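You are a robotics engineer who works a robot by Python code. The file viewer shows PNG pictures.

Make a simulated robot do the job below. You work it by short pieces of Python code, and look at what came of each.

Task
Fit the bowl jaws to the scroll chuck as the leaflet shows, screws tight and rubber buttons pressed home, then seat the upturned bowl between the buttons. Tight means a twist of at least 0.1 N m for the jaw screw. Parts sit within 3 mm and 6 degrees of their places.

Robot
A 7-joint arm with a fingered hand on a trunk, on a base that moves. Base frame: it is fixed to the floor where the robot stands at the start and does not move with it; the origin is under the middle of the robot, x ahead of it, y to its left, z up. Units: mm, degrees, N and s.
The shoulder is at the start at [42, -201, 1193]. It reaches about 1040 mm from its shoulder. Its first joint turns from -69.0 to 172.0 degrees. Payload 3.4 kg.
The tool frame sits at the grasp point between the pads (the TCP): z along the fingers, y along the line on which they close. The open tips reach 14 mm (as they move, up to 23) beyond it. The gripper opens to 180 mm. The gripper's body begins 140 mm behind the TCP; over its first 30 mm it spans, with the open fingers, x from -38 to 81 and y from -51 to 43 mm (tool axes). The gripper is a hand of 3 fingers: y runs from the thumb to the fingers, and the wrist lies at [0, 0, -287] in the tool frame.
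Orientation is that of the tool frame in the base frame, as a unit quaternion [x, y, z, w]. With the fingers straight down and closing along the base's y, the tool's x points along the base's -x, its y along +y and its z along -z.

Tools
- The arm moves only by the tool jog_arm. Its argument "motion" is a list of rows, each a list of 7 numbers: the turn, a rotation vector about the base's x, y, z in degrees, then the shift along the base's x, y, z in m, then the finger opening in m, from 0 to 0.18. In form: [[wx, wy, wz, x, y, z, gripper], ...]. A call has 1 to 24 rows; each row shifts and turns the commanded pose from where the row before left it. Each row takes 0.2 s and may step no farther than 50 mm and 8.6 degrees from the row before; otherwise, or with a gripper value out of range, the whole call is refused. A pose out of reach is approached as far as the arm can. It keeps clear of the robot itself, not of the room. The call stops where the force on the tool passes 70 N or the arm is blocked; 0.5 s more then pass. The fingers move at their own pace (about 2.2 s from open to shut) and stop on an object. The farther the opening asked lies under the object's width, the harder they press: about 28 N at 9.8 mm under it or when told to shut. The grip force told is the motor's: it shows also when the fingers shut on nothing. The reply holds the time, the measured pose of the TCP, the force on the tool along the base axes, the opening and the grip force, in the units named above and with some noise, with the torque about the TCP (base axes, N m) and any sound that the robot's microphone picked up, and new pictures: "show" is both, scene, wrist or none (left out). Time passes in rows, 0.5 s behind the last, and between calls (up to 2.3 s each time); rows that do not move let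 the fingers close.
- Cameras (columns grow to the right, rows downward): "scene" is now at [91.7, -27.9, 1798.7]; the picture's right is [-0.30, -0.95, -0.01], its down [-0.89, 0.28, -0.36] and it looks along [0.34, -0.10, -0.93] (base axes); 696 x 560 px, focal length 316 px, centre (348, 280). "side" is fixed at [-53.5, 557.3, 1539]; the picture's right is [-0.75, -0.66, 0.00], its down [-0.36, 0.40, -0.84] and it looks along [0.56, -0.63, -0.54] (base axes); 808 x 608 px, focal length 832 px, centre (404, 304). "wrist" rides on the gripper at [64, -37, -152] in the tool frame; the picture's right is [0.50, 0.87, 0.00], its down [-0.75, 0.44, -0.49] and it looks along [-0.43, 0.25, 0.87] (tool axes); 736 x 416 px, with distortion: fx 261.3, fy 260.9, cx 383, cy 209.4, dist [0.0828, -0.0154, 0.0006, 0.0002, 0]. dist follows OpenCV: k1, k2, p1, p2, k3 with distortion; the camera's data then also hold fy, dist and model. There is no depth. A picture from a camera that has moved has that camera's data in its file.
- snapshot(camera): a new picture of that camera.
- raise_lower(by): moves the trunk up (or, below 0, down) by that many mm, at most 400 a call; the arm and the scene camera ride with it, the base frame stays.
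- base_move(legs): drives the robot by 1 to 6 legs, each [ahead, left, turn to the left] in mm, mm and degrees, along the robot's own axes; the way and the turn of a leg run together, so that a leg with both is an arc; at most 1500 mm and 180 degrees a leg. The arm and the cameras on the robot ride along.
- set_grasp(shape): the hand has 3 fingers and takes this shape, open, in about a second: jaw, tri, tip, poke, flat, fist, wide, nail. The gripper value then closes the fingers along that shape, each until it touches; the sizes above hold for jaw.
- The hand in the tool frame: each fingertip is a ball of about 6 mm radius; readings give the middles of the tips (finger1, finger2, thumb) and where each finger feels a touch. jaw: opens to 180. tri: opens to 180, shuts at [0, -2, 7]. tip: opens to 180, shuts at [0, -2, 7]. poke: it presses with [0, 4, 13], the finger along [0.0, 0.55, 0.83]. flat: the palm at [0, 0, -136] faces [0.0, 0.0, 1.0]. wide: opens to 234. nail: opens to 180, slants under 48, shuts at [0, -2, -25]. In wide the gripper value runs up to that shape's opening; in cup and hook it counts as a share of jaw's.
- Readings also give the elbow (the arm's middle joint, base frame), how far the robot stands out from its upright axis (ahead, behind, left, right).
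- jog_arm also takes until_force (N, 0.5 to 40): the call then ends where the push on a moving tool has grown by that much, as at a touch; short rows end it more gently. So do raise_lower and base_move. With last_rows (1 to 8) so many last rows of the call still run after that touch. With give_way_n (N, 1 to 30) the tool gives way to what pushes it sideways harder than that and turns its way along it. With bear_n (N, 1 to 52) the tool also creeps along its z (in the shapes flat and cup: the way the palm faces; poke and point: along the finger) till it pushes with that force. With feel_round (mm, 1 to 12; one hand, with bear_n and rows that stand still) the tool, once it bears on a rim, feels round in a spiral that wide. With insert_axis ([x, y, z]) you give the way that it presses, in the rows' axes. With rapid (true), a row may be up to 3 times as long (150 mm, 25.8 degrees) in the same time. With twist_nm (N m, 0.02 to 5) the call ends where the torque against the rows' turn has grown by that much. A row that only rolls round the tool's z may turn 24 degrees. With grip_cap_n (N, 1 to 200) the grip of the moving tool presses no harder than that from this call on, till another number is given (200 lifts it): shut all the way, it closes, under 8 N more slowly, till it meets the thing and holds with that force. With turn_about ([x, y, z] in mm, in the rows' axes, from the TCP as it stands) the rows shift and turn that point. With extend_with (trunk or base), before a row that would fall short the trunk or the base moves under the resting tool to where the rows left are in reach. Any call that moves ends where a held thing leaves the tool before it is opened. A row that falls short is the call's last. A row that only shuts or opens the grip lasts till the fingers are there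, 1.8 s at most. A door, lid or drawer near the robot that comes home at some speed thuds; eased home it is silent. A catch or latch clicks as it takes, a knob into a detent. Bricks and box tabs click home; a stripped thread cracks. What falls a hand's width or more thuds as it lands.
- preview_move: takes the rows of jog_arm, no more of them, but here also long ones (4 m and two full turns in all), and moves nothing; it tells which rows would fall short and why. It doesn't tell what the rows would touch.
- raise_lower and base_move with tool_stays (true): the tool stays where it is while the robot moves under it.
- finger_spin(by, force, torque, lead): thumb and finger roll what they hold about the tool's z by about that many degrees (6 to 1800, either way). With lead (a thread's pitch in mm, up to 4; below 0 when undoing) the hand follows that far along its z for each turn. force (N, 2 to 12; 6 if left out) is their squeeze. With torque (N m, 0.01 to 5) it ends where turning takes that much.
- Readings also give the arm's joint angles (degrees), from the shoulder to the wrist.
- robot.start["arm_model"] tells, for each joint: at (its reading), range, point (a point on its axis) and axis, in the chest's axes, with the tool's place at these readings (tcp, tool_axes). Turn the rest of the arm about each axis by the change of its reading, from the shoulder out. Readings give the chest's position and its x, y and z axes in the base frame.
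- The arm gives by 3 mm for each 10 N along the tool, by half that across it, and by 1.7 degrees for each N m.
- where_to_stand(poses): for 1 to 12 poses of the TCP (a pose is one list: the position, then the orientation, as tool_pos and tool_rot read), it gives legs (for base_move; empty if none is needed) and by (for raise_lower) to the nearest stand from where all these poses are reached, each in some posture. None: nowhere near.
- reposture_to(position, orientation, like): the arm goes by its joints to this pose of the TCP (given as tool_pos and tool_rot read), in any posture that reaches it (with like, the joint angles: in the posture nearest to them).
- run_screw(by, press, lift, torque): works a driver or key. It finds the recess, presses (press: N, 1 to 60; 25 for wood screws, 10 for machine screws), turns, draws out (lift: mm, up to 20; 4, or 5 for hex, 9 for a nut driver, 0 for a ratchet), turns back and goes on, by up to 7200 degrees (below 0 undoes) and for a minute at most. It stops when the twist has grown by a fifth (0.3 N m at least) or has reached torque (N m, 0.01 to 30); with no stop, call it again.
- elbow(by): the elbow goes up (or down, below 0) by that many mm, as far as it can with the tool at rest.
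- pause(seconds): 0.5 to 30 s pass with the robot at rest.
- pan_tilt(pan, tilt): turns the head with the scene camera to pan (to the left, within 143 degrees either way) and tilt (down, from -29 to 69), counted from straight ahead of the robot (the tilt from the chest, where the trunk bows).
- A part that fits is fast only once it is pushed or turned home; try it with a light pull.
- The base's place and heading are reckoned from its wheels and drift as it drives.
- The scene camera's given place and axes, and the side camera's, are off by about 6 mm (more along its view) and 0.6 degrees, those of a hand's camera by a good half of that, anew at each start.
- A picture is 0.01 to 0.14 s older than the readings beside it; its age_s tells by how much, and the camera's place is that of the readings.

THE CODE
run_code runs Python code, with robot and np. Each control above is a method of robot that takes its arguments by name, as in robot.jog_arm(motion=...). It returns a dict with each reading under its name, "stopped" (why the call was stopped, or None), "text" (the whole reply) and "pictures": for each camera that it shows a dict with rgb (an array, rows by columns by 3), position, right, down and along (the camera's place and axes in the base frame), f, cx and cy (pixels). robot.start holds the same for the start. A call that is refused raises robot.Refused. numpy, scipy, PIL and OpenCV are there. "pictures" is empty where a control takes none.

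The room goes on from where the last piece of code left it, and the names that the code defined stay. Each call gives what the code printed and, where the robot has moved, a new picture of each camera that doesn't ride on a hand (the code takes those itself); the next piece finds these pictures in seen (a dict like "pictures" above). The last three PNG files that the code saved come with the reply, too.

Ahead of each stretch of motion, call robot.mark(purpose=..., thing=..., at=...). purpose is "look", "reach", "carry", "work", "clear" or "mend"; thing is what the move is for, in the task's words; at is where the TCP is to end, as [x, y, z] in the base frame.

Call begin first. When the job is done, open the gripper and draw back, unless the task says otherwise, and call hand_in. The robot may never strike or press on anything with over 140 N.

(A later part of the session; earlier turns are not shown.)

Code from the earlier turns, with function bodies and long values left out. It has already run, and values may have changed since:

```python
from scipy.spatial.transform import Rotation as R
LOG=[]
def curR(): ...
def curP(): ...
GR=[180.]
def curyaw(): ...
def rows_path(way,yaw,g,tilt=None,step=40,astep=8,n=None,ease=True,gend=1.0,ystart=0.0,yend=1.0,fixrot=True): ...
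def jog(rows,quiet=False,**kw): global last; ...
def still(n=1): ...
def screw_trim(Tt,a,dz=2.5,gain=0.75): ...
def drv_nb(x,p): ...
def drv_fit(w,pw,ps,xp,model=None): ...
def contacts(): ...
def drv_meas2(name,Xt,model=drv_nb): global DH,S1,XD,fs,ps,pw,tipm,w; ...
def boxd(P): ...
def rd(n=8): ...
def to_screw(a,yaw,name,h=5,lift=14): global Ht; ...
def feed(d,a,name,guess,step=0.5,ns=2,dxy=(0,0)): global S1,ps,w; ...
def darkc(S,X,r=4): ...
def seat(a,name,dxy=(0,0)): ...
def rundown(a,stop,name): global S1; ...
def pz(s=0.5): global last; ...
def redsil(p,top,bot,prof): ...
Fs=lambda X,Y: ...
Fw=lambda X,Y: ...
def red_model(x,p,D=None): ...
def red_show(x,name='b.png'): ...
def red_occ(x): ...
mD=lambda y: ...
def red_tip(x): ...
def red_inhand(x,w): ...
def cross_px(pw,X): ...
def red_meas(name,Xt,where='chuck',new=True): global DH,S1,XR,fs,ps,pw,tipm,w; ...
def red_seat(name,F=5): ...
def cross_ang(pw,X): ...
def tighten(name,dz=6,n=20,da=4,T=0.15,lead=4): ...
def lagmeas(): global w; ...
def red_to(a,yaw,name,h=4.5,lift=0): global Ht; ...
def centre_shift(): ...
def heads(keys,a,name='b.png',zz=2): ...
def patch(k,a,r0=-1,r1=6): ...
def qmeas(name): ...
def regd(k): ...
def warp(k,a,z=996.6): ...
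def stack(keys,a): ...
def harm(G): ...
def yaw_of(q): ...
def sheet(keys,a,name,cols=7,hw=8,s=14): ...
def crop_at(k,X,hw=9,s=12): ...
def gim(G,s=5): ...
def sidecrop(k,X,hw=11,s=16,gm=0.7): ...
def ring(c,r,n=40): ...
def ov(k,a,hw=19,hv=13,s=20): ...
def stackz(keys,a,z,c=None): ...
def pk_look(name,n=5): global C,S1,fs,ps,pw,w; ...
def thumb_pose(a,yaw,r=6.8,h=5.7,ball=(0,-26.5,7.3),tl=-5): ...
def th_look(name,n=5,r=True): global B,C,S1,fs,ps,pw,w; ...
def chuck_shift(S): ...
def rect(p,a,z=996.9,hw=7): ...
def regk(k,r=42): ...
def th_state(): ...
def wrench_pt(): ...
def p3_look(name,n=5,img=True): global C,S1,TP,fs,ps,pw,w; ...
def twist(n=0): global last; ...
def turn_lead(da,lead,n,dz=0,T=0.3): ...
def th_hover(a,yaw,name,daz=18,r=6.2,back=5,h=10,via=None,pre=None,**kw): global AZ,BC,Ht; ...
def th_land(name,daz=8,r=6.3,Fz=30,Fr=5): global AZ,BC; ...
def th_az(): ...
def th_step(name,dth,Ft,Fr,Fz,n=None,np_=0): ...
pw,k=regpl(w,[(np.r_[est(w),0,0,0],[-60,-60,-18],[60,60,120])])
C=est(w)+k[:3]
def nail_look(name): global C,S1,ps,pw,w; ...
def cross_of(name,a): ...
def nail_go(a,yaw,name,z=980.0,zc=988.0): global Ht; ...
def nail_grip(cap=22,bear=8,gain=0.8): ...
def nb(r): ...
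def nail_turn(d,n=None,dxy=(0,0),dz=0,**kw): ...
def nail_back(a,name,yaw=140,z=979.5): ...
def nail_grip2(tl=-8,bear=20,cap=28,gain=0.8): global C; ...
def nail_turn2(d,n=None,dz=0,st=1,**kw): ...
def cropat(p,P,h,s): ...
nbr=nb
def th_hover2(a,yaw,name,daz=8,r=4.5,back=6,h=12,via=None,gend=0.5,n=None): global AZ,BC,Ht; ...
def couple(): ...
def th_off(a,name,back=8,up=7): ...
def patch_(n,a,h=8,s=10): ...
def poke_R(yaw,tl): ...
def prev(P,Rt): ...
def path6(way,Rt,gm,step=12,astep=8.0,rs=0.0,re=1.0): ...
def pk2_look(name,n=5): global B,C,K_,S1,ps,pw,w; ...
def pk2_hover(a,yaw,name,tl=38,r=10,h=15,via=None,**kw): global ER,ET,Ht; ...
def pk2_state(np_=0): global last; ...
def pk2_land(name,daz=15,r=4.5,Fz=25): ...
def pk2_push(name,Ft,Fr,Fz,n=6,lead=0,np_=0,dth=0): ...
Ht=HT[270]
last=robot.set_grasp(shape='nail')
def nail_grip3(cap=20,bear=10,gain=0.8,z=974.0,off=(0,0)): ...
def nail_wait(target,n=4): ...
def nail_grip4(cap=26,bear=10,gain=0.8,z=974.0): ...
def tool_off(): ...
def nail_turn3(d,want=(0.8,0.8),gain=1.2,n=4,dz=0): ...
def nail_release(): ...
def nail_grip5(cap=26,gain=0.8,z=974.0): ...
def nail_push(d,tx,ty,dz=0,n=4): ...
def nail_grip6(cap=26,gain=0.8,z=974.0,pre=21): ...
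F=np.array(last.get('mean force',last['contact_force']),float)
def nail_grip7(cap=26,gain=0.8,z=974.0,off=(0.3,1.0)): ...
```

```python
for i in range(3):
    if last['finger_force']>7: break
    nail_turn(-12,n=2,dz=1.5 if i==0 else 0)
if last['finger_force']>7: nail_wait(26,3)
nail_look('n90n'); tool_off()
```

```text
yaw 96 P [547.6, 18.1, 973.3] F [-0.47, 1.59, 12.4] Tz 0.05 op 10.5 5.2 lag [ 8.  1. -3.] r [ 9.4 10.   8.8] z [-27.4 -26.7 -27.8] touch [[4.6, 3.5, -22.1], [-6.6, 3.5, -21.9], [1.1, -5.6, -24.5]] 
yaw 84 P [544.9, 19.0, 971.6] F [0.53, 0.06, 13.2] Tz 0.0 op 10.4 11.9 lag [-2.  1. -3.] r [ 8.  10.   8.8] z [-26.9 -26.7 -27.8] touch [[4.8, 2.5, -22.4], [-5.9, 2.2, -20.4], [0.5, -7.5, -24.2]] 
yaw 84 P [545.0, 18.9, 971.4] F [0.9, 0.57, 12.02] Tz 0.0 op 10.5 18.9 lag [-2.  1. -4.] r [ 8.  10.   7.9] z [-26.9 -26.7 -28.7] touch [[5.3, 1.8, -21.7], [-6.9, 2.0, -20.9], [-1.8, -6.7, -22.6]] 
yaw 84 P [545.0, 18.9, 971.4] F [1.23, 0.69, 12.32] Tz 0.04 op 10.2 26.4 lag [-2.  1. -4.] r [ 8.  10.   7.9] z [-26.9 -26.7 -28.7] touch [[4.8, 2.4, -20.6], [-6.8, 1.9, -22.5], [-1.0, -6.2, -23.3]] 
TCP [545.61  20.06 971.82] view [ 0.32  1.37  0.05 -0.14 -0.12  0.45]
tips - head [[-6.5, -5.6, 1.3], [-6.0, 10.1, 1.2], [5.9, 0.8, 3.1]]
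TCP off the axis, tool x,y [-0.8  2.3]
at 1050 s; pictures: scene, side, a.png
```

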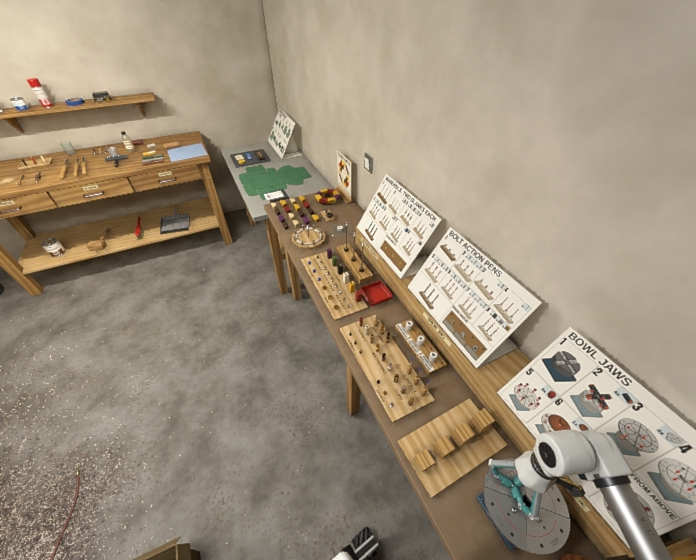

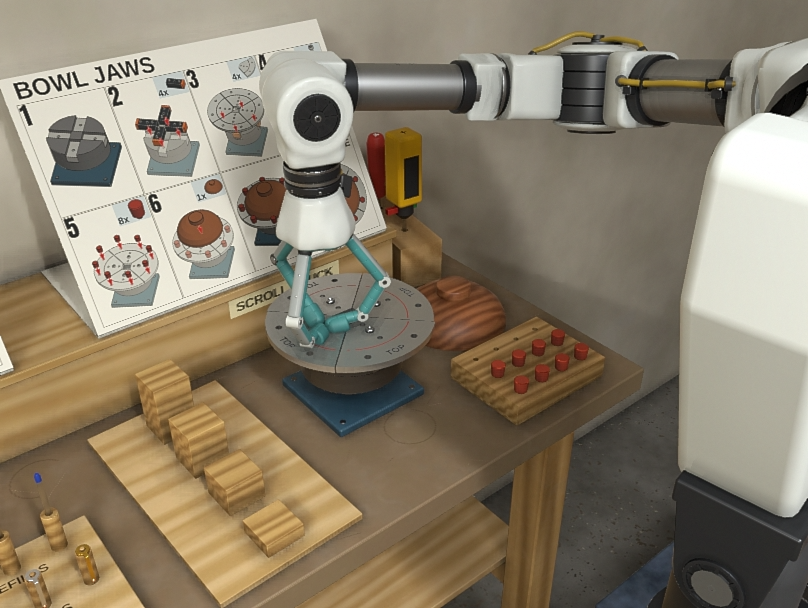

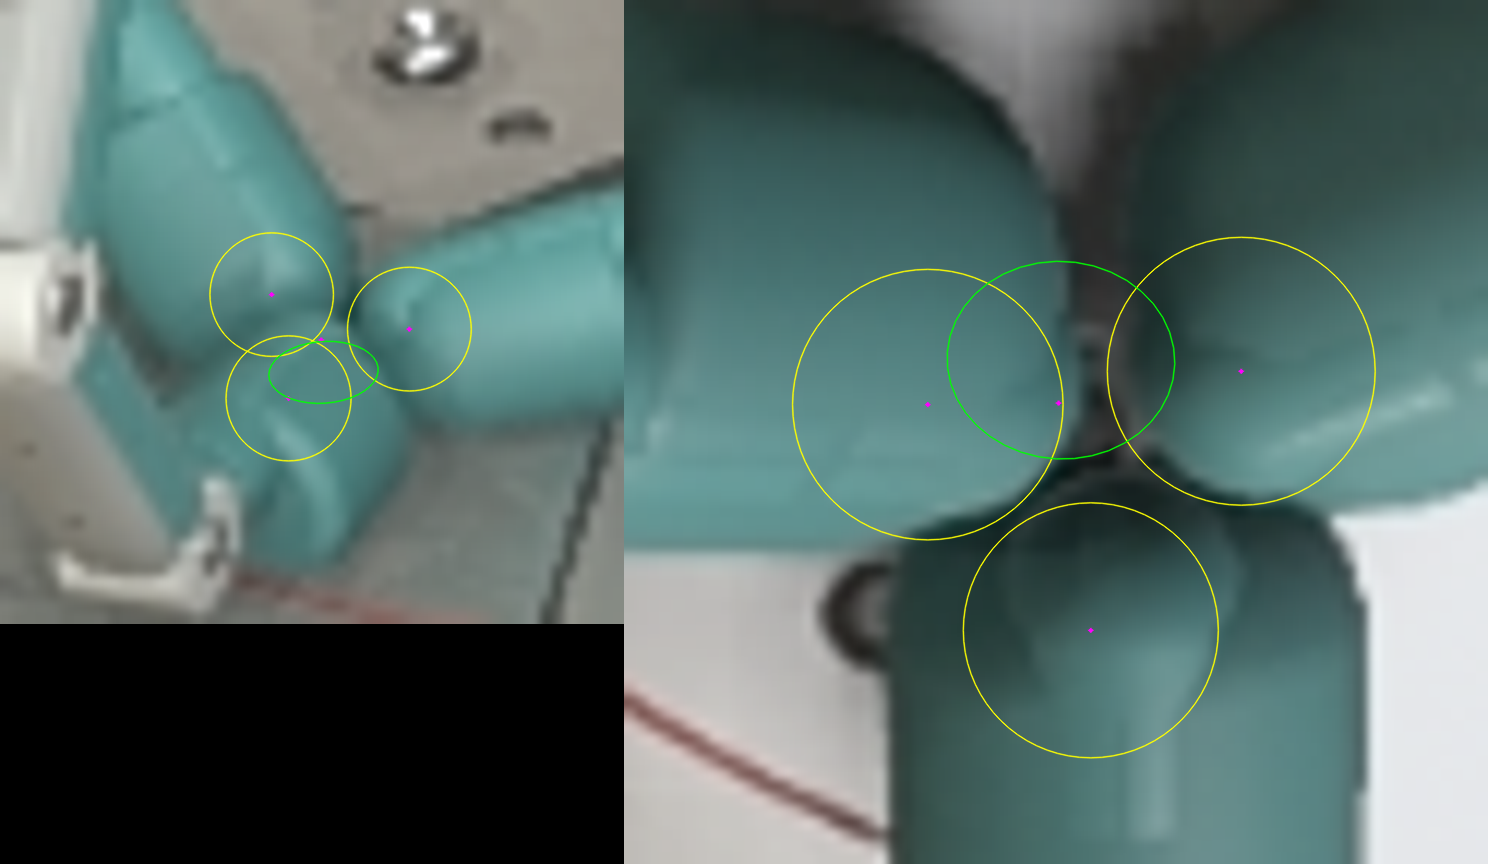

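```python
nail_turn(-25,n=4); nail_turn(-18,n=3); nail_look('n90o'); t=twist(2); tool_off()
```

```text
yaw 59 P [545.6, 19.9, 972.7] F [2.2, 3.52, 11.57] Tz 0.08 op 9.6 25.7 lag [ -8. -26.  -4.] r [9.7 8.8 7.9] z [-27.1 -27.  -28.7] touch [[5.2, 1.1, -24.4], [-4.0, 2.6, -21.1], [0.5, -6.8, -23.0]] 
yaw 41 P [546.1, 19.8, 972.8] F [0.28, -0.98, 10.24] Tz 0.15 op 9.5 25.7 lag [-21. -36.  -4.] r [9.2 9.2 7.9] z [-26.6 -26.8 -28.7] touch [[5.1, 0.0, -23.2], [-1.8, 4.7, -21.8], [0.7, -6.0, -23.4]] 
TCP [547.23  20.3  972.09] view [ 0.63  0.26 -0.95 -0.08 -0.16  0.39]
tips - head [[-8.3, -3.7, 1.3], [-3.2, 10.0, 1.5], [5.1, -4.4, 3.3]]
F [-0.3 -1.1 10.4] Tz [0.15, 0.15, 0.18] twist about the screw 0.161
TCP off the axis, tool x,y [-0.4  1.4]
at 1054 s; pictures: scene, side, a.png
```

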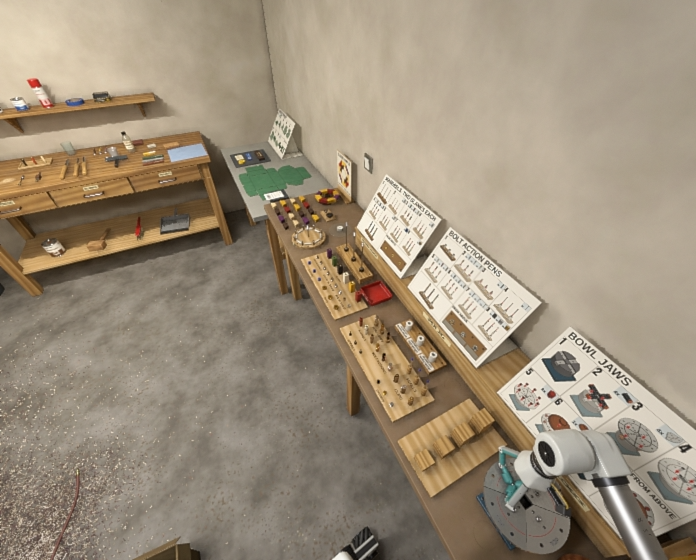

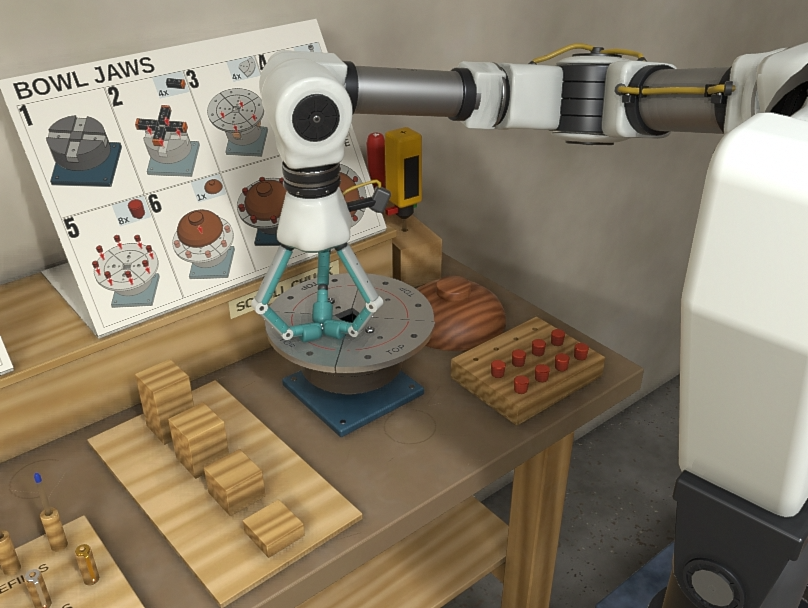

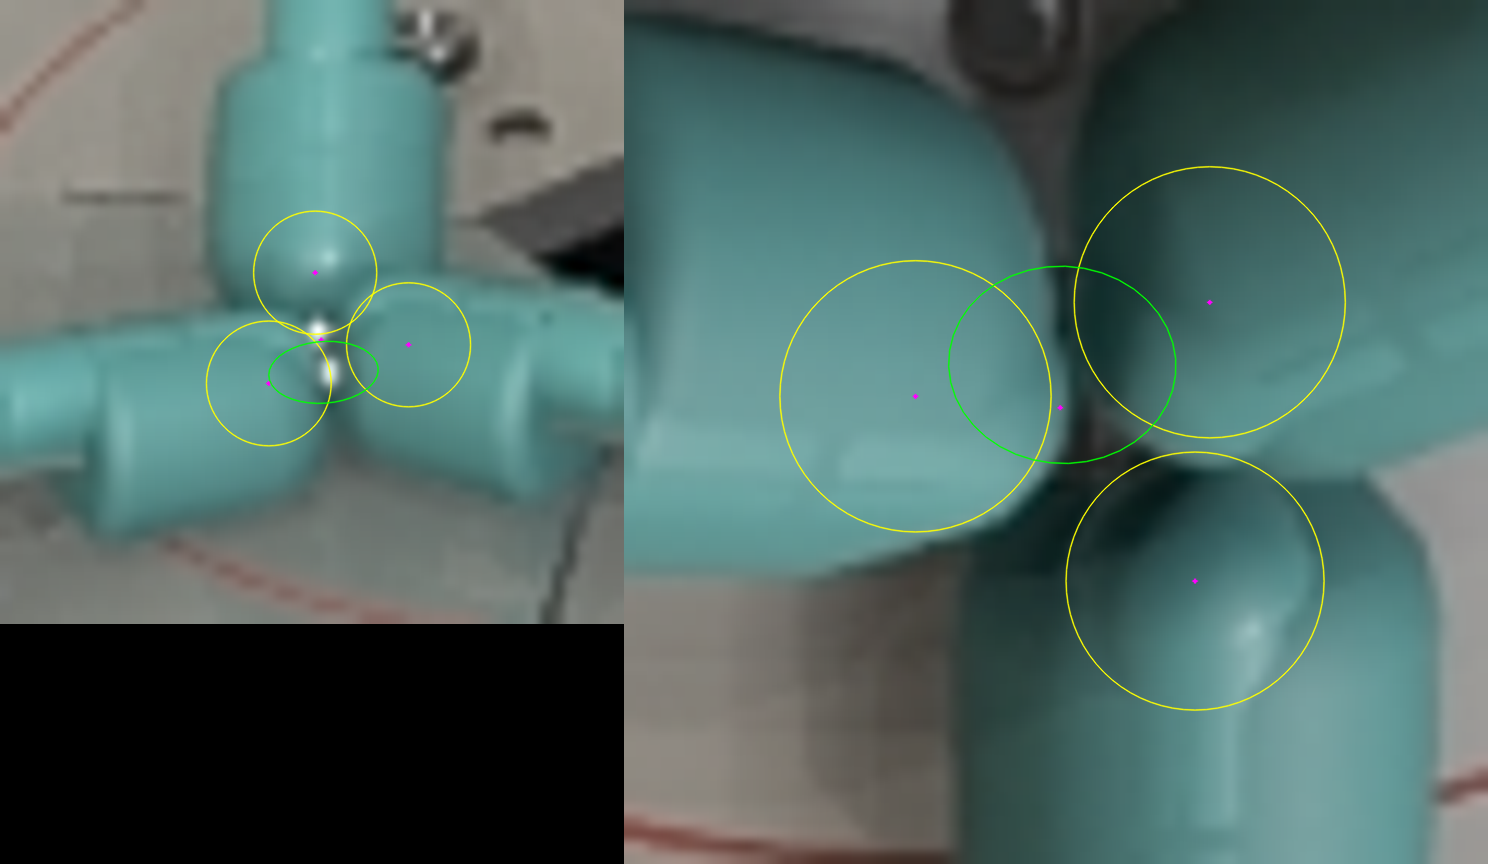

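```python
import inspect
print(last['tool_pos'], curyaw(), GR)
```

```text
[545.9, 19.7, 972.9] 41.21934242237822 [0.0]
at 1054 s; pictures: none, as the robot has not moved
```

```python
nail_release()
nail_go(180,135,'n180a',z=981)
tool_off()
```

```text
TCP [502.78 -14.64 981.03] view [-0.66 -0.2  -0.15  0.19 -0.08  0.25]
tips - head [[5.7, -17.4, 8.3], [-15.9, 2.5, 8.4], [13.0, 10.6, 9.1]]
cross (np.float64(-15.3), np.float64(0.023))
TCP off the axis, tool x,y [ 1.4 -0. ]
at 1058 s; pictures: scene, side, a.png
```

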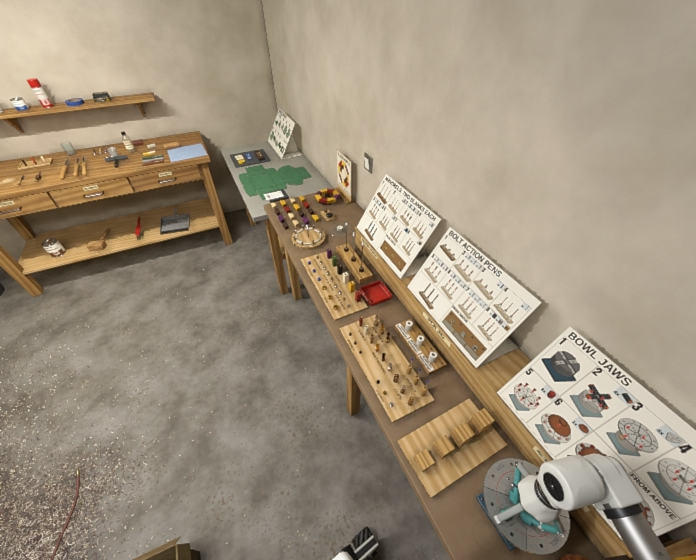

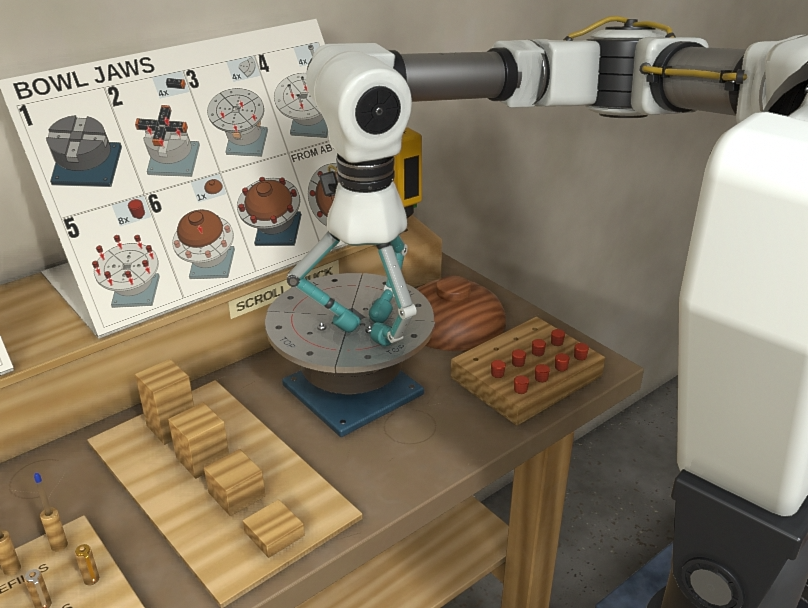

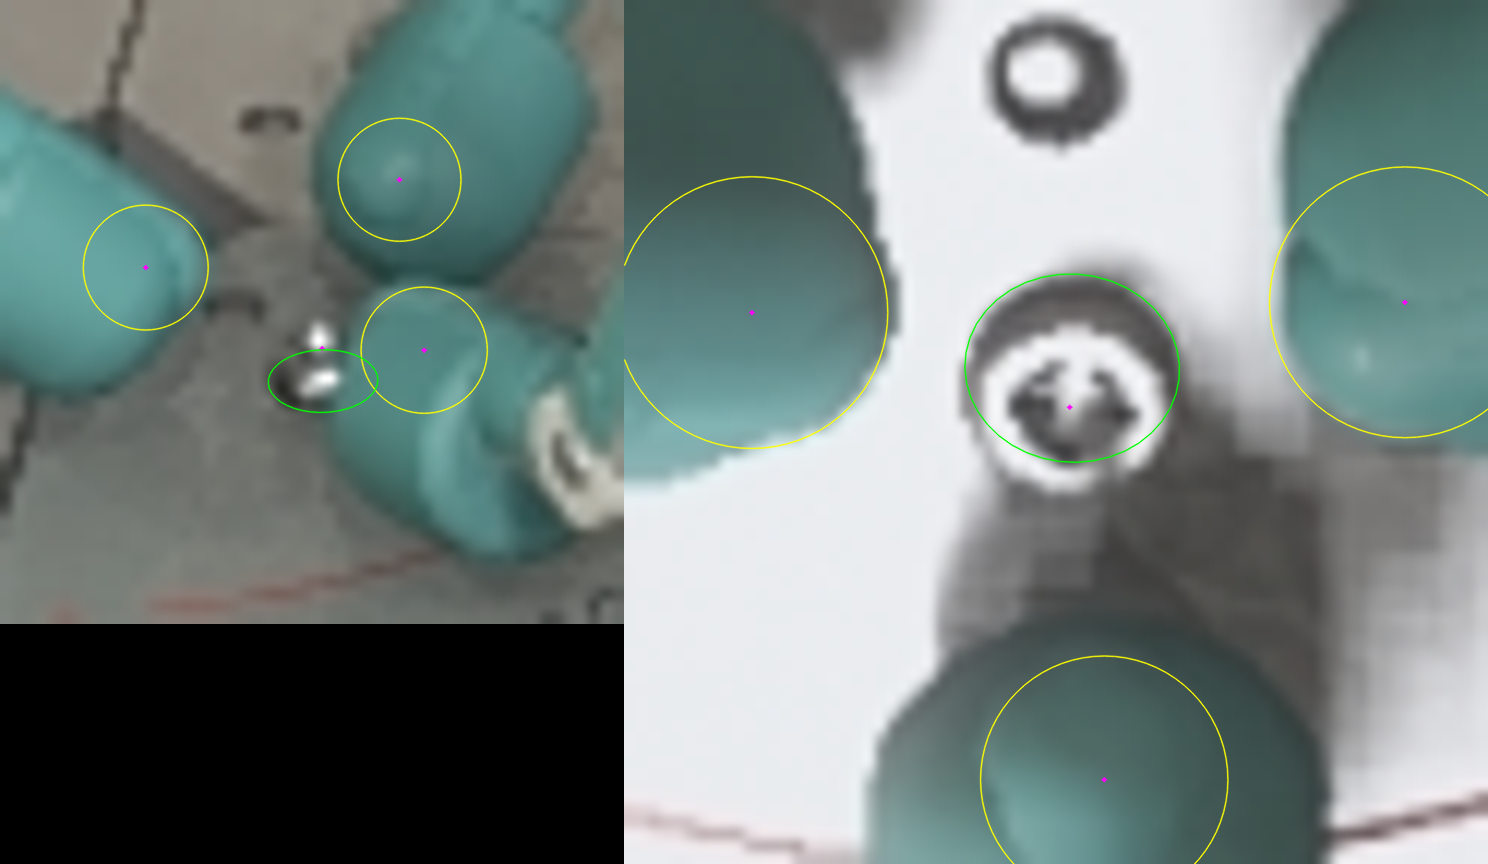

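```python
nail_grip7()
nail_look('n180b'); tool_off(); print(last['finger_force'], curyaw())
```

```text
yaw 135 P [501.3, -14.9, 974.0] F [0.9, -0.1, 8.4] Tz 0.0 op 22.9 0.1 lag [-1. -3.  1.] r [17.  17.3 15.8] z [-24.8 -24.7 -25.9] touch [[15.4, 9.0, -18.9], [-11.4, 7.6, -18.9], [0.5, -15.4, -19.0]] 
yaw 135 P [501.3, -12.7, 973.2] F [0.54, 0.61, 10.03] Tz 0.02 op 9.6 5.0 lag [1. 7. 4.] r [9.1 9.9 8.8] z [-25.4 -25.8 -26.7] touch [[6.6, 2.7, -21.9], [-6.1, 3.0, -22.2], [-0.1, -7.1, -21.7]] 
yaw 126 P [501.1, -12.3, 972.8] F [-0.46, -0.38, 12.9] Tz 0.05 op 10.2 4.8 lag [-7. -2.  1.] r [9.4 9.8 9.6] z [-26.4 -26.8 -28.2] touch [[7.7, 3.7, -20.8], [-6.3, 3.9, -21.0], [0.6, -5.2, -22.8]] 
yaw 117 P [501.3, -14.4, 972.6] F [0.88, 0.94, 17.27] Tz 0.06 op 10.4 5.2 lag [-10.  -3.  -1.] r [ 9.4 11.2  7.9] z [-26.8 -26.8 -27.7] touch [[8.0, 2.5, -21.8], [-5.2, 4.4, -22.0], [1.4, -6.1, -23.2]] 
yaw 108 P [501.3, -14.5, 972.7] F [-1.53, -0.97, 15.1] Tz 0.04 op 10.2 5.0 lag [12. -3. -1.] r [ 9.6 11.2  7.9] z [-27.2 -26.8 -27.7] touch [[7.4, 4.6, -21.8], [-5.3, 3.6, -21.2], [0.0, -5.7, -23.9]] 
yaw 108 P [501.3, -14.5, 972.7] F [-1.44, -0.64, 15.46] Tz 0.04 op 10.2 4.6 lag [12. -3. -1.] r [ 9.6 11.2  7.9] z [-27.2 -26.8 -27.7] touch [[7.8, 4.0, -22.8], [-5.7, 3.1, -22.3], [0.6, -6.4, -24.4]] 
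TCP [501.13 -13.22 972.57] view [-0.01  1.19 -0.17 -0.02  0.07  0.13]
tips - head [[-4.7, -8.5, 2.3], [-9.5, 7.4, 2.0], [6.7, 2.8, 2.9]]
TCP off the axis, tool x,y [-0.7  0.5]
4.6 107.97982096356151
at 1064 s; pictures: scene, side, a.png
```

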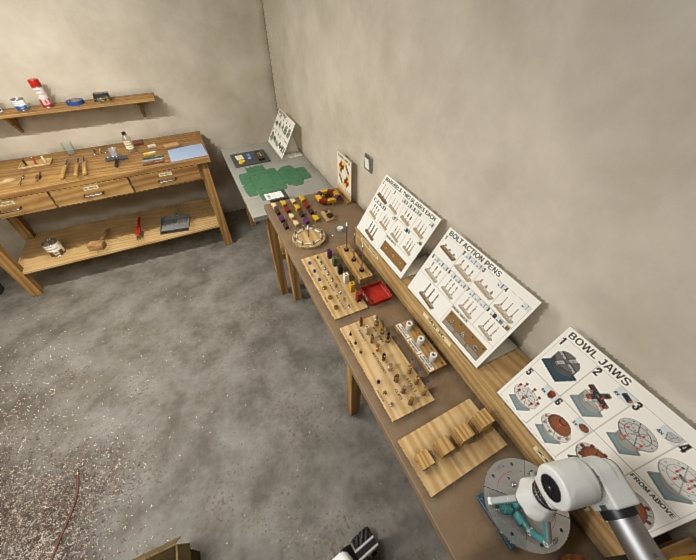

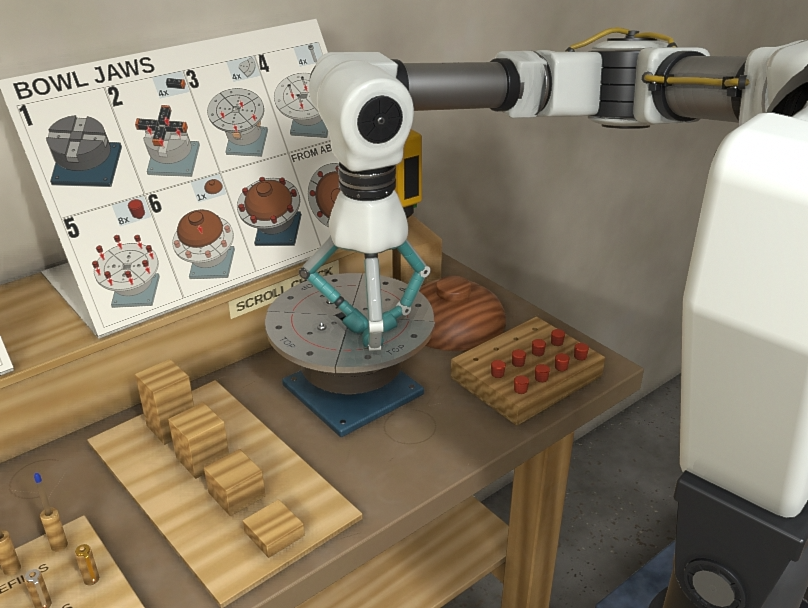

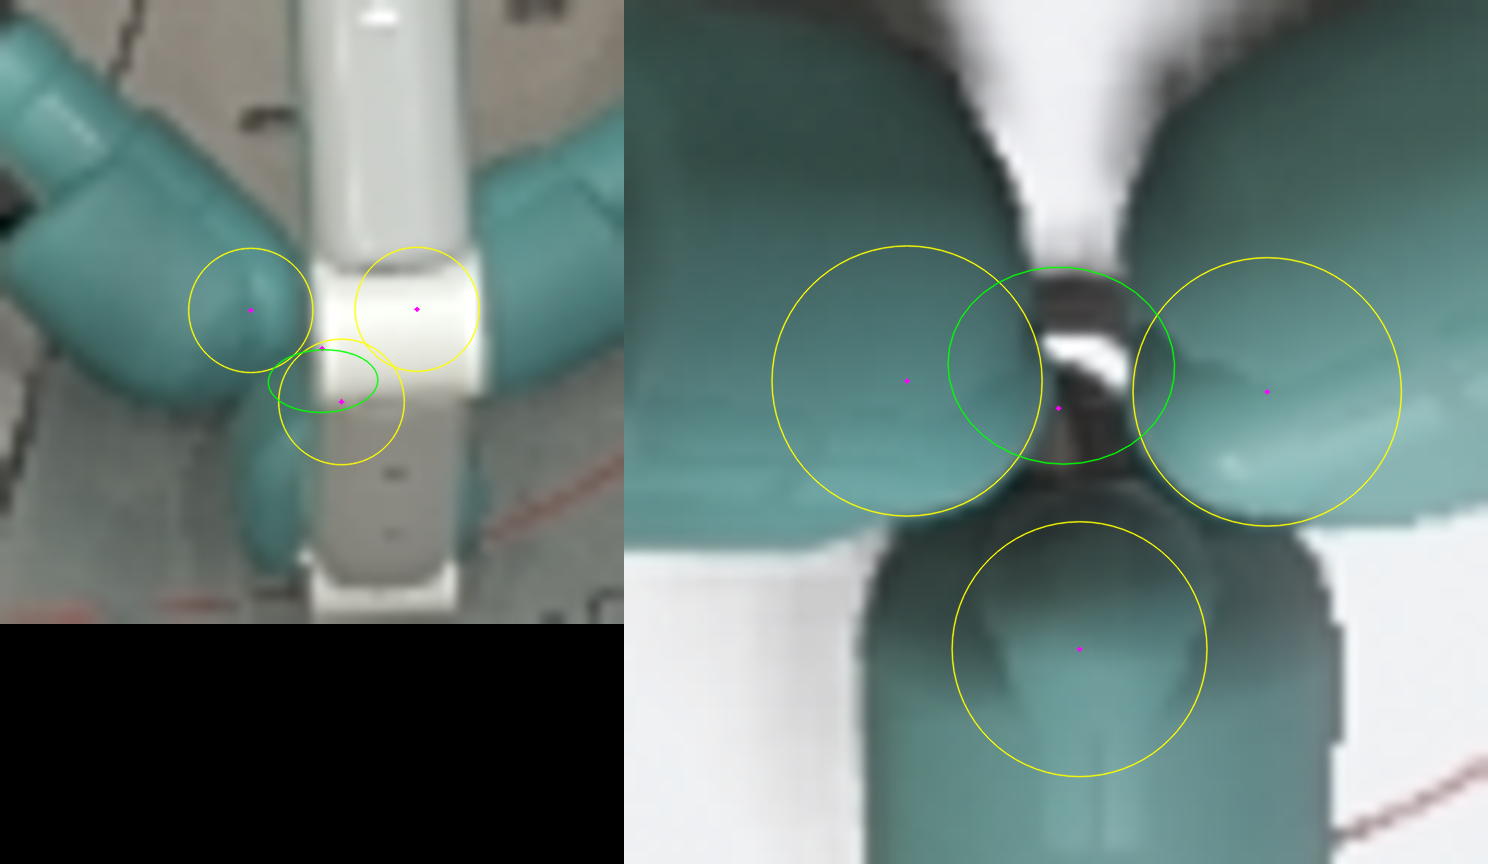

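```python
for i in range(3):
    nail_turn(-12,n=2,dz=1.0 if last['mean force'][2]>15 else 0)
    if last['finger_force']>7: break
if last['finger_force']>7: nail_wait(26,3)
print(last['finger_force'])
nail_look('n180c'); tool_off()
```

```text
yaw 96 P [501.2, -14.2, 972.8] F [-0.9, -0.36, 14.94] Tz 0.04 op 10.2 4.7 lag [-0. -1. -1.] r [9.5 9.8 7.9] z [-26.9 -26.8 -27.7] touch [[6.6, 3.9, -21.3], [-6.4, 2.9, -21.9], [0.6, -5.8, -23.9]] 
yaw 84 P [501.4, -14.1, 972.9] F [0.07, 0.75, 13.0] Tz 0.05 op 9.9 5.2 lag [-0. 11. -1.] r [9.5 9.7 7.9] z [-26.9 -26.9 -27.7] touch [[5.9, 2.6, -22.1], [-5.3, 2.9, -22.9], [0.3, -5.9, -24.4]] 
yaw 72 P [501.7, -14.2, 972.7] F [-0.11, 0.4, 15.09] Tz 0.05 op 10.4 5.2 lag [-3.  4. -1.] r [8.9 9.7 7.9] z [-26.9 -27.2 -27.7] touch [[7.7, 4.3, -21.3], [-6.2, 3.2, -22.5], [0.3, -5.9, -23.1]] 
5.2
TCP [501.8  -13.33 972.66] view [ 0.23  0.67  0.04  0.03 -0.13  0.46]
tips - head [[-6.5, -6.0, 2.1], [-1.6, 9.9, 2.5], [7.4, -2.0, 3.0]]
TCP off the axis, tool x,y [-0.4  0.1]
at 1067 s; pictures: scene, side, a.png
```

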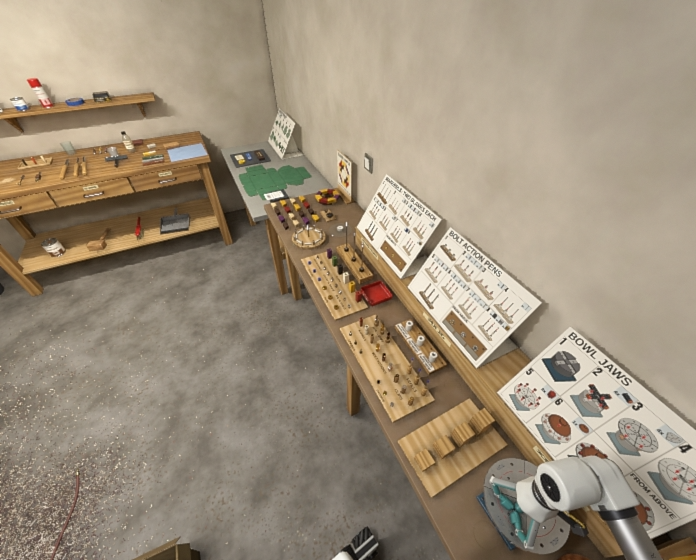

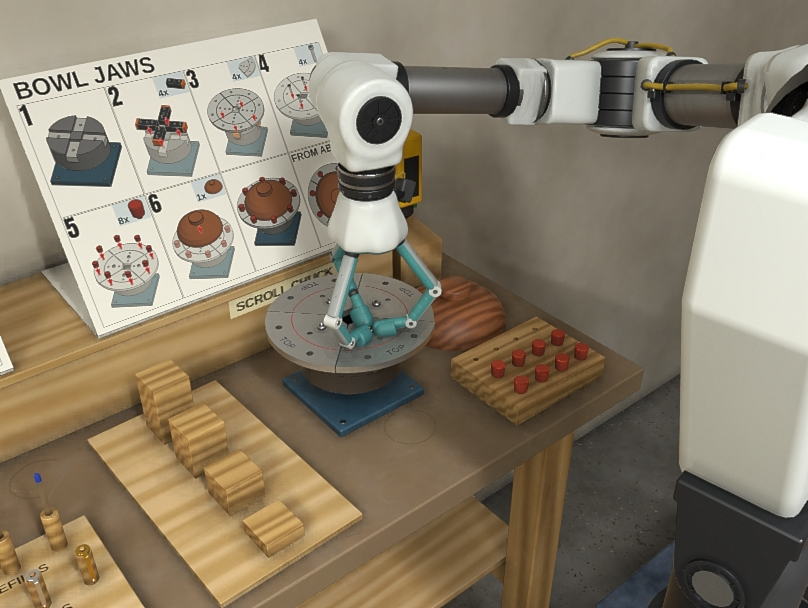

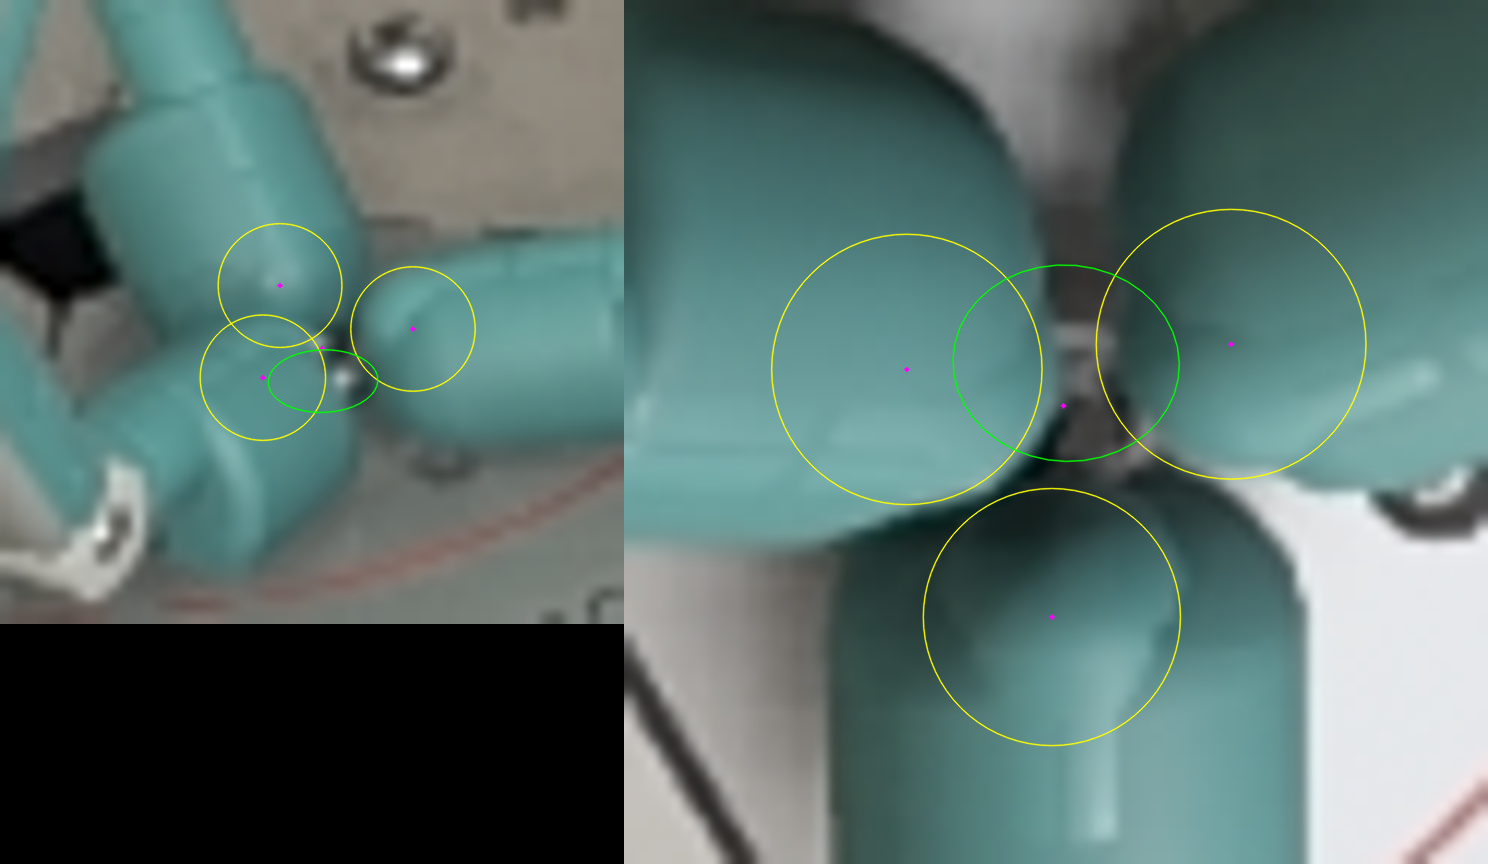

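```python
print(LOG[-1].keys())
print(last['text'])
for L in LOG[-95:]:
    try:
        yw=None
        Rr=R.from_quat(L['tool_rot']); 
        xw=Rr.apply([-1,0,0]); yw=np.degrees(np.arctan2(xw[1],xw[0]))
        print(round(L.get('time',0),1), 'yaw %.0f'%yw, L['tool_pos'], 'F',L.get('mean force',L['contact_force']),'Tz',L['wrist_torque'][2],'op',L.get('gripper_opening', L.get('opening')),'ff',L['finger_force'], 'thumb',L['fingertips'][2])
    except Exception as e: print(e)
```

```text
-27.4]
0 yaw 79 [580.9, -26.4, 972.3] F [0.85, 0.91, 3.78] Tz 0.02 op 10.7 ff 4.6 thumb [-0.5, -8.3, -27.4]
0 yaw 79 [580.7, -26.1, 972.0] F [1.6, 0.73, 9.23] Tz 0.01 op 11.3 ff 5.0 thumb [0.0, -7.6, -27.9]
0 yaw 79 [580.6, -28.1, 970.9] F [0.5, -0.2, 3.9] Tz 0.02 op 16.4 ff 0.0 thumb [0.5, -9.3, -29.1]
0 yaw 130 [579.4, -26.5, 978.0] F [0.5, -0.9, 0.0] Tz -0.01 op 22.2 ff 0.1 thumb [-0.2, -17.0, -24.8]
0 yaw 130 [580.7, -26.5, 974.1] F [0.6, 0.1, 3.3] Tz 0.01 op 22.6 ff 0.0 thumb [-0.2, -17.0, -24.8]
0 yaw 130 [581.7, -26.6, 973.0] F [-1.0, 0.42, 9.33] Tz 0.0 op 8.3 ff 5.3 thumb [0.5, -6.3, -26.7]
0 yaw 130 [581.9, -26.4, 973.2] F [-1.03, 0.25, 10.68] Tz 0.0 op 7.3 ff 5.4 thumb [0.5, -6.3, -26.7]
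0 yaw 130 [581.9, -26.4, 973.2] F [-0.77, -0.37, 10.48] Tz -0.01 op 7.3 ff 4.9 thumb [0.5, -6.3, -26.7]
0 yaw 130 [581.9, -26.4, 973.2] F [-1.12, 0.63, 10.79] Tz -0.01 op 7.3 ff 5.2 thumb [0.5, -6.3, -26.7]
0 yaw 118 [581.6, -25.1, 972.2] F [0.35, -0.96, 18.06] Tz 0.04 op 8.6 ff 7.4 thumb [0.5, -6.3, -26.7]
0 yaw 118 [581.3, -25.4, 972.1] F [-0.11, -1.43, 18.51] Tz 0.03 op 9.1 ff 13.3 thumb [0.3, -6.3, -27.8]
0 yaw 118 [581.3, -25.5, 971.9] F [0.05, -1.28, 18.09] Tz 0.03 op 9.1 ff 21.6 thumb [0.1, -5.7, -29.5]
0 yaw 118 [581.4, -25.4, 971.8] F [0.04, -1.1, 17.97] Tz -0.03 op 9.0 ff 25.6 thumb [0.1, -5.7, -29.5]
0 yaw 93 [581.3, -24.8, 972.2] F [1.57, 2.64, 10.27] Tz 0.15 op 8.2 ff 25.8 thumb [0.1, -5.7, -29.5]
0 yaw 73 [582.0, -25.2, 972.3] F [1.7, -1.62, 9.38] Tz 0.1 op 7.7 ff 26.0 thumb [0.1, -5.7, -29.5]
0 yaw 73 [582.0, -25.3, 972.4] F [1.4, -1.62, 9.93] Tz 0.13 op 7.7 ff 26.2 thumb [0.1, -5.7, -29.5]
0 yaw 73 [581.7, -25.7, 973.4] F [2.16, -2.04, 10.17] Tz 0.08 op 7.6 ff 26.1 thumb [-0.2, -5.0, -29.2]
0 yaw 55 [580.0, -28.4, 973.2] F [9.44, -1.02, 10.52] Tz 0.15 op 6.8 ff 26.0 thumb [-0.2, -5.0, -29.2]
0 yaw 55 [580.0, -28.5, 973.2] F [10.42, -0.08, 11.73] Tz 0.14 op 6.8 ff 25.5 thumb [-0.2, -5.0, -29.2]
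0 yaw 55 [580.0, -28.5, 973.2] F [10.46, -0.63, 11.98] Tz 0.15 op 6.8 ff 26.1 thumb [-0.2, -5.0, -29.2]
0 yaw 55 [582.4, -28.9, 978.4] F [-0.3, 0.3, 0.3] Tz -0.03 op 18.2 ff 0.0 thumb [0.4, -12.8, -27.9]
0 yaw 130 [548.5, 19.7, 981.2] F [-0.4, 0.6, 0.8] Tz -0.01 op 22.3 ff 0.0 thumb [0.0, -17.4, -24.6]
0 yaw 130 [548.3, 18.7, 973.1] F [0.4, -0.4, 5.8] Tz 0.0 op 22.5 ff 0.0 thumb [0.7, -16.9, -26.2]
0 yaw 130 [547.7, 20.6, 972.5] F [-0.59, 0.48, 9.39] Tz -0.01 op 8.6 ff 4.5 thumb [0.3, -8.2, -27.1]
0 yaw 121 [548.6, 19.5, 972.9] F [0.9, 0.06, 21.46] Tz 0.07 op 9.7 ff 5.1 thumb [0.0, -7.3, -27.8]
0 yaw 121 [548.6, 19.5, 972.9] F [1.16, -0.25, 21.62] Tz 0.08 op 9.7 ff 4.3 thumb [0.0, -7.3, -27.8]
0 yaw 121 [548.6, 19.5, 972.9] F [0.88, -0.6, 21.37] Tz 0.06 op 9.7 ff 5.0 thumb [0.0, -7.3, -27.8]
0 yaw 121 [548.6, 19.5, 972.9] F [1.12, 0.25, 21.78] Tz 0.06 op 9.7 ff 4.8 thumb [0.0, -7.3, -27.8]
0 yaw 121 [548.6, 19.5, 972.9] F [1.21, -0.69, 21.6] Tz 0.06 op 9.7 ff 4.7 thumb [0.0, -7.3, -27.8]
0 yaw 106 [549.0, 19.2, 972.9] F [-2.62, -0.44, 15.79] Tz 0.04 op 9.4 ff 13.3 thumb [-0.7, -6.6, -29.0]
0 yaw 106 [549.1, 19.2, 972.8] F [-2.76, -0.39, 16.25] Tz -0.01 op 9.3 ff 21.2 thumb [-0.7, -6.6, -29.0]
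0 yaw 81 [548.6, 19.2, 973.1] F [3.43, 4.48, 9.04] Tz 0.12 op 8.8 ff 25.9 thumb [-0.7, -6.6, -29.0]
0 yaw 63 [547.6, 16.5, 972.4] F [4.85, 3.42, 8.55] Tz 0.1 op 8.3 ff 25.8 thumb [-0.7, -6.6, -29.0]
0 yaw 63 [547.4, 16.3, 972.5] F [4.79, 3.14, 9.09] Tz 0.08 op 8.2 ff 26.0 thumb [-0.7, -6.6, -29.0]
0 yaw 63 [547.4, 16.2, 972.5] F [4.5, 2.72, 9.3] Tz 0.09 op 8.2 ff 26.6 thumb [-0.7, -6.6, -29.0]
0 yaw 49 [546.4, 18.5, 973.2] F [11.06, -6.42, 12.91] Tz 0.12 op 8.6 ff 25.7 thumb [0.1, -6.9, -29.6]
0 yaw 49 [546.4, 18.7, 973.2] F [11.55, -7.01, 12.96] Tz 0.0 op 8.5 ff 25.8 thumb [0.1, -6.9, -29.6]
0 yaw 49 [546.4, 18.8, 973.2] F [11.62, -6.79, 13.32] Tz 0.01 op 8.5 ff 25.9 thumb [0.1, -6.9, -29.6]
0 yaw 49 [550.1, 16.5, 978.1] F [0.8, 0.1, -0.6] Tz -0.02 op 19.3 ff 0.0 thumb [0.1, -13.4, -27.4]
0 yaw 112 [547.2, 20.1, 979.1] F [-0.3, 0.4, -0.4] Tz 0.01 op 22.1 ff 0.1 thumb [0.0, -18.0, -24.7]
0 yaw 112 [548.7, 18.7, 975.3] F [0.7, 0.0, 5.4] Tz -0.01 op 22.4 ff 0.1 thumb [-0.1, -16.6, -26.4]
0 yaw 112 [546.6, 19.7, 972.1] F [-0.1, 0.52, 8.92] Tz 0.02 op 9.7 ff 9.3 thumb [0.2, -7.0, -28.0]
0 yaw 133 [546.8, 19.5, 971.8] F [-0.4, -1.2, 13.7] Tz -0.05 op 10.6 ff 9.3 thumb [0.4, -7.3, -29.0]
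0 yaw 133 [547.2, 20.9, 972.3] F [-0.03, -0.72, 13.68] Tz -0.12 op 10.4 ff 26.5 thumb [0.4, -7.3, -29.0]
0 yaw 104 [546.5, 20.5, 971.4] F [1.04, 8.74, 8.83] Tz 0.08 op 10.1 ff 26.5 thumb [0.4, -7.3, -29.0]
0 yaw 104 [546.5, 20.4, 971.5] F [1.8, 9.7, 9.42] Tz 0.1 op 9.6 ff 25.9 thumb [0.4, -7.3, -29.0]
0 yaw 87 [546.3, 17.0, 974.5] F [1.86, 10.03, 9.98] Tz 0.06 op 9.0 ff 5.1 thumb [0.4, -7.3, -29.0]
0 yaw 87 [545.8, 16.4, 972.6] F [1.27, 6.78, 10.01] Tz 0.01 op 9.9 ff 4.8 thumb [-0.1, -8.6, -28.5]
0 yaw 87 [546.0, 16.4, 972.6] F [2.0, 6.61, 10.28] Tz 0.02 op 10.0 ff 4.9 thumb [-0.8, -6.7, -29.5]
0 yaw 79 [549.3, 17.5, 972.0] F [-0.88, -3.38, 18.5] Tz 0.02 op 10.6 ff 4.7 thumb [0.1, -7.4, -30.4]
0 yaw 79 [549.4, 17.6, 972.0] F [-1.53, -4.57, 18.34] Tz 0.03 op 10.6 ff 4.6 thumb [0.1, -7.4, -30.4]
0 yaw 79 [549.4, 17.7, 971.9] F [-1.37, -4.83, 18.07] Tz 0.02 op 10.7 ff 4.8 thumb [0.1, -7.4, -30.4]
0 yaw 79 [547.6, 15.8, 975.1] F [-2.2, 0.2, 3.5] Tz -0.01 op 24.6 ff 2.2 thumb [-0.1, -18.8, -25.1]
0 yaw 135 [548.3, 17.8, 980.0] F [0.4, -0.1, -0.6] Tz -0.01 op 22.2 ff 0.0 thumb [-0.1, -18.8, -25.1]
0 yaw 134 [548.2, 17.5, 974.6] F [2.0, -0.6, 9.1] Tz 0.02 op 22.5 ff 0.1 thumb [0.6, -17.4, -26.6]
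0 yaw 135 [546.2, 18.2, 972.7] F [0.93, 1.05, 9.73] Tz -0.02 op 10.0 ff 5.2 thumb [0.7, -9.3, -27.7]
0 yaw 126 [546.0, 18.6, 972.2] F [-0.78, -0.18, 13.81] Tz 0.06 op 10.6 ff 5.5 thumb [0.8, -8.3, -27.8]
0 yaw 117 [546.3, 18.7, 972.6] F [0.37, 0.13, 15.85] Tz 0.07 op 10.9 ff 4.8 thumb [-0.2, -8.2, -28.5]
0 yaw 108 [546.1, 18.7, 972.6] F [-1.02, 0.05, 14.32] Tz 0.04 op 11.1 ff 5.2 thumb [-0.4, -8.8, -27.8]
0 yaw 108 [546.1, 18.7, 972.6] F [-2.03, -0.38, 14.48] Tz 0.06 op 11.0 ff 5.4 thumb [-0.4, -8.8, -27.8]
0 yaw 96 [547.6, 18.1, 973.3] F [-0.47, 1.59, 12.4] Tz 0.05 op 10.5 ff 5.2 thumb [-0.4, -8.8, -27.8]
0 yaw 84 [544.9, 19.0, 971.6] F [0.53, 0.06, 13.2] Tz 0.0 op 10.4 ff 11.9 thumb [-0.4, -8.8, -27.8]
0 yaw 84 [545.0, 18.9, 971.4] F [0.9, 0.57, 12.02] Tz 0.0 op 10.5 ff 18.9 thumb [-0.6, -7.9, -28.7]
0 yaw 84 [545.0, 18.9, 971.4] F [1.23, 0.69, 12.32] Tz 0.04 op 10.2 ff 26.4 thumb [-0.6, -7.9, -28.7]
0 yaw 59 [545.6, 19.9, 972.7] F [2.2, 3.52, 11.57] Tz 0.08 op 9.6 ff 25.7 thumb [-0.6, -7.9, -28.7]
0 yaw 41 [546.1, 19.8, 972.8] F [0.28, -0.98, 10.24] Tz 0.15 op 9.5 ff 25.7 thumb [-0.6, -7.9, -28.7]
0 yaw 41 [546.1, 19.8, 972.8] F [-0.59, -0.82, 10.45] Tz 0.15 op 9.5 ff 26.1 thumb [-0.6, -7.9, -28.7]
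0 yaw 41 [545.9, 19.7, 972.9] F [-0.5, -1.42, 10.61] Tz 0.18 op 9.4 ff 26.3 thumb [-0.6, -7.9, -28.7]
0 yaw 41 [546.5, 20.2, 977.9] F [-0.2, 0.3, -0.2] Tz 0.02 op 22.0 ff 0.0 thumb [0.1, -14.7, -28.2]
0 yaw 135 [503.8, -14.1, 981.3] F [-0.2, 0.6, 0.2] Tz 0.01 op 22.0 ff 0.0 thumb [0.2, -16.7, -25.4]
0 yaw 135 [501.3, -14.9, 974.0] F [0.9, -0.1, 8.4] Tz 0.0 op 22.9 ff 0.1 thumb [0.2, -15.8, -25.9]
0 yaw 135 [501.3, -12.7, 973.2] F [0.54, 0.61, 10.03] Tz 0.02 op 9.6 ff 5.0 thumb [0.6, -8.8, -26.7]
0 yaw 126 [501.1, -12.3, 972.8] F [-0.46, -0.38, 12.9] Tz 0.05 op 10.2 ff 4.8 thumb [0.2, -9.6, -28.2]
0 yaw 117 [501.3, -14.4, 972.6] F [0.88, 0.94, 17.27] Tz 0.06 op 10.4 ff 5.2 thumb [-0.1, -7.9, -27.7]
0 yaw 108 [501.3, -14.5, 972.7] F [-1.53, -0.97, 15.1] Tz 0.04 op 10.2 ff 5.0 thumb [-0.1, -7.9, -27.7]
0 yaw 108 [501.3, -14.5, 972.7] F [-1.44, -0.64, 15.46] Tz 0.04 op 10.2 ff 4.6 thumb [-0.1, -7.9, -27.7]
0 yaw 96 [501.2, -14.2, 972.8] F [-0.9, -0.36, 14.94] Tz 0.04 op 10.2 ff 4.7 thumb [-0.1, -7.9, -27.7]
0 yaw 84 [501.4, -14.1, 972.9] F [0.07, 0.75, 13.0] Tz 0.05 op 9.9 ff 5.2 thumb [-0.1, -7.9, -27.7]
0 yaw 72 [501.7, -14.2, 972.7] F [-0.11, 0.4, 15.09] Tz 0.05 op 10.4 ff 5.2 thumb [-0.1, -7.9, -27.7]
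at 1067 s; pictures: none, as the robot has not moved
```

```python
nail_turn(-8,n=2,dxy=curR().apply([0.4,2.0,0])[:2],dz=0)
if last['finger_force']>7: nail_wait(26,3)
print(last['finger_force'])
nail_look('n180d'); tool_off()
```

```text
yaw 64 P [500.0, -12.1, 972.2] F [2.9, 0.54, 15.25] Tz 0.01 op 10.8 4.9 lag [-4.  4.  2.] r [10.2  8.8  8.5] z [-27.2 -26.8 -27.7] touch [[6.1, 3.0, -22.1], [-5.3, 3.1, -22.5], [1.1, -7.5, -24.0]] 
4.9
TCP [500.82 -12.63 972.14] view [ 0.8  -0.69 -0.3  -0.05 -0.11  0.27]
tips - head [[-9.1, -5.3, 1.9], [-1.0, 9.8, 1.6], [6.4, -3.0, 2.5]]
TCP off the axis, tool x,y [-0.5  1.4]
at 1068 s; pictures: scene, side, a.png
```

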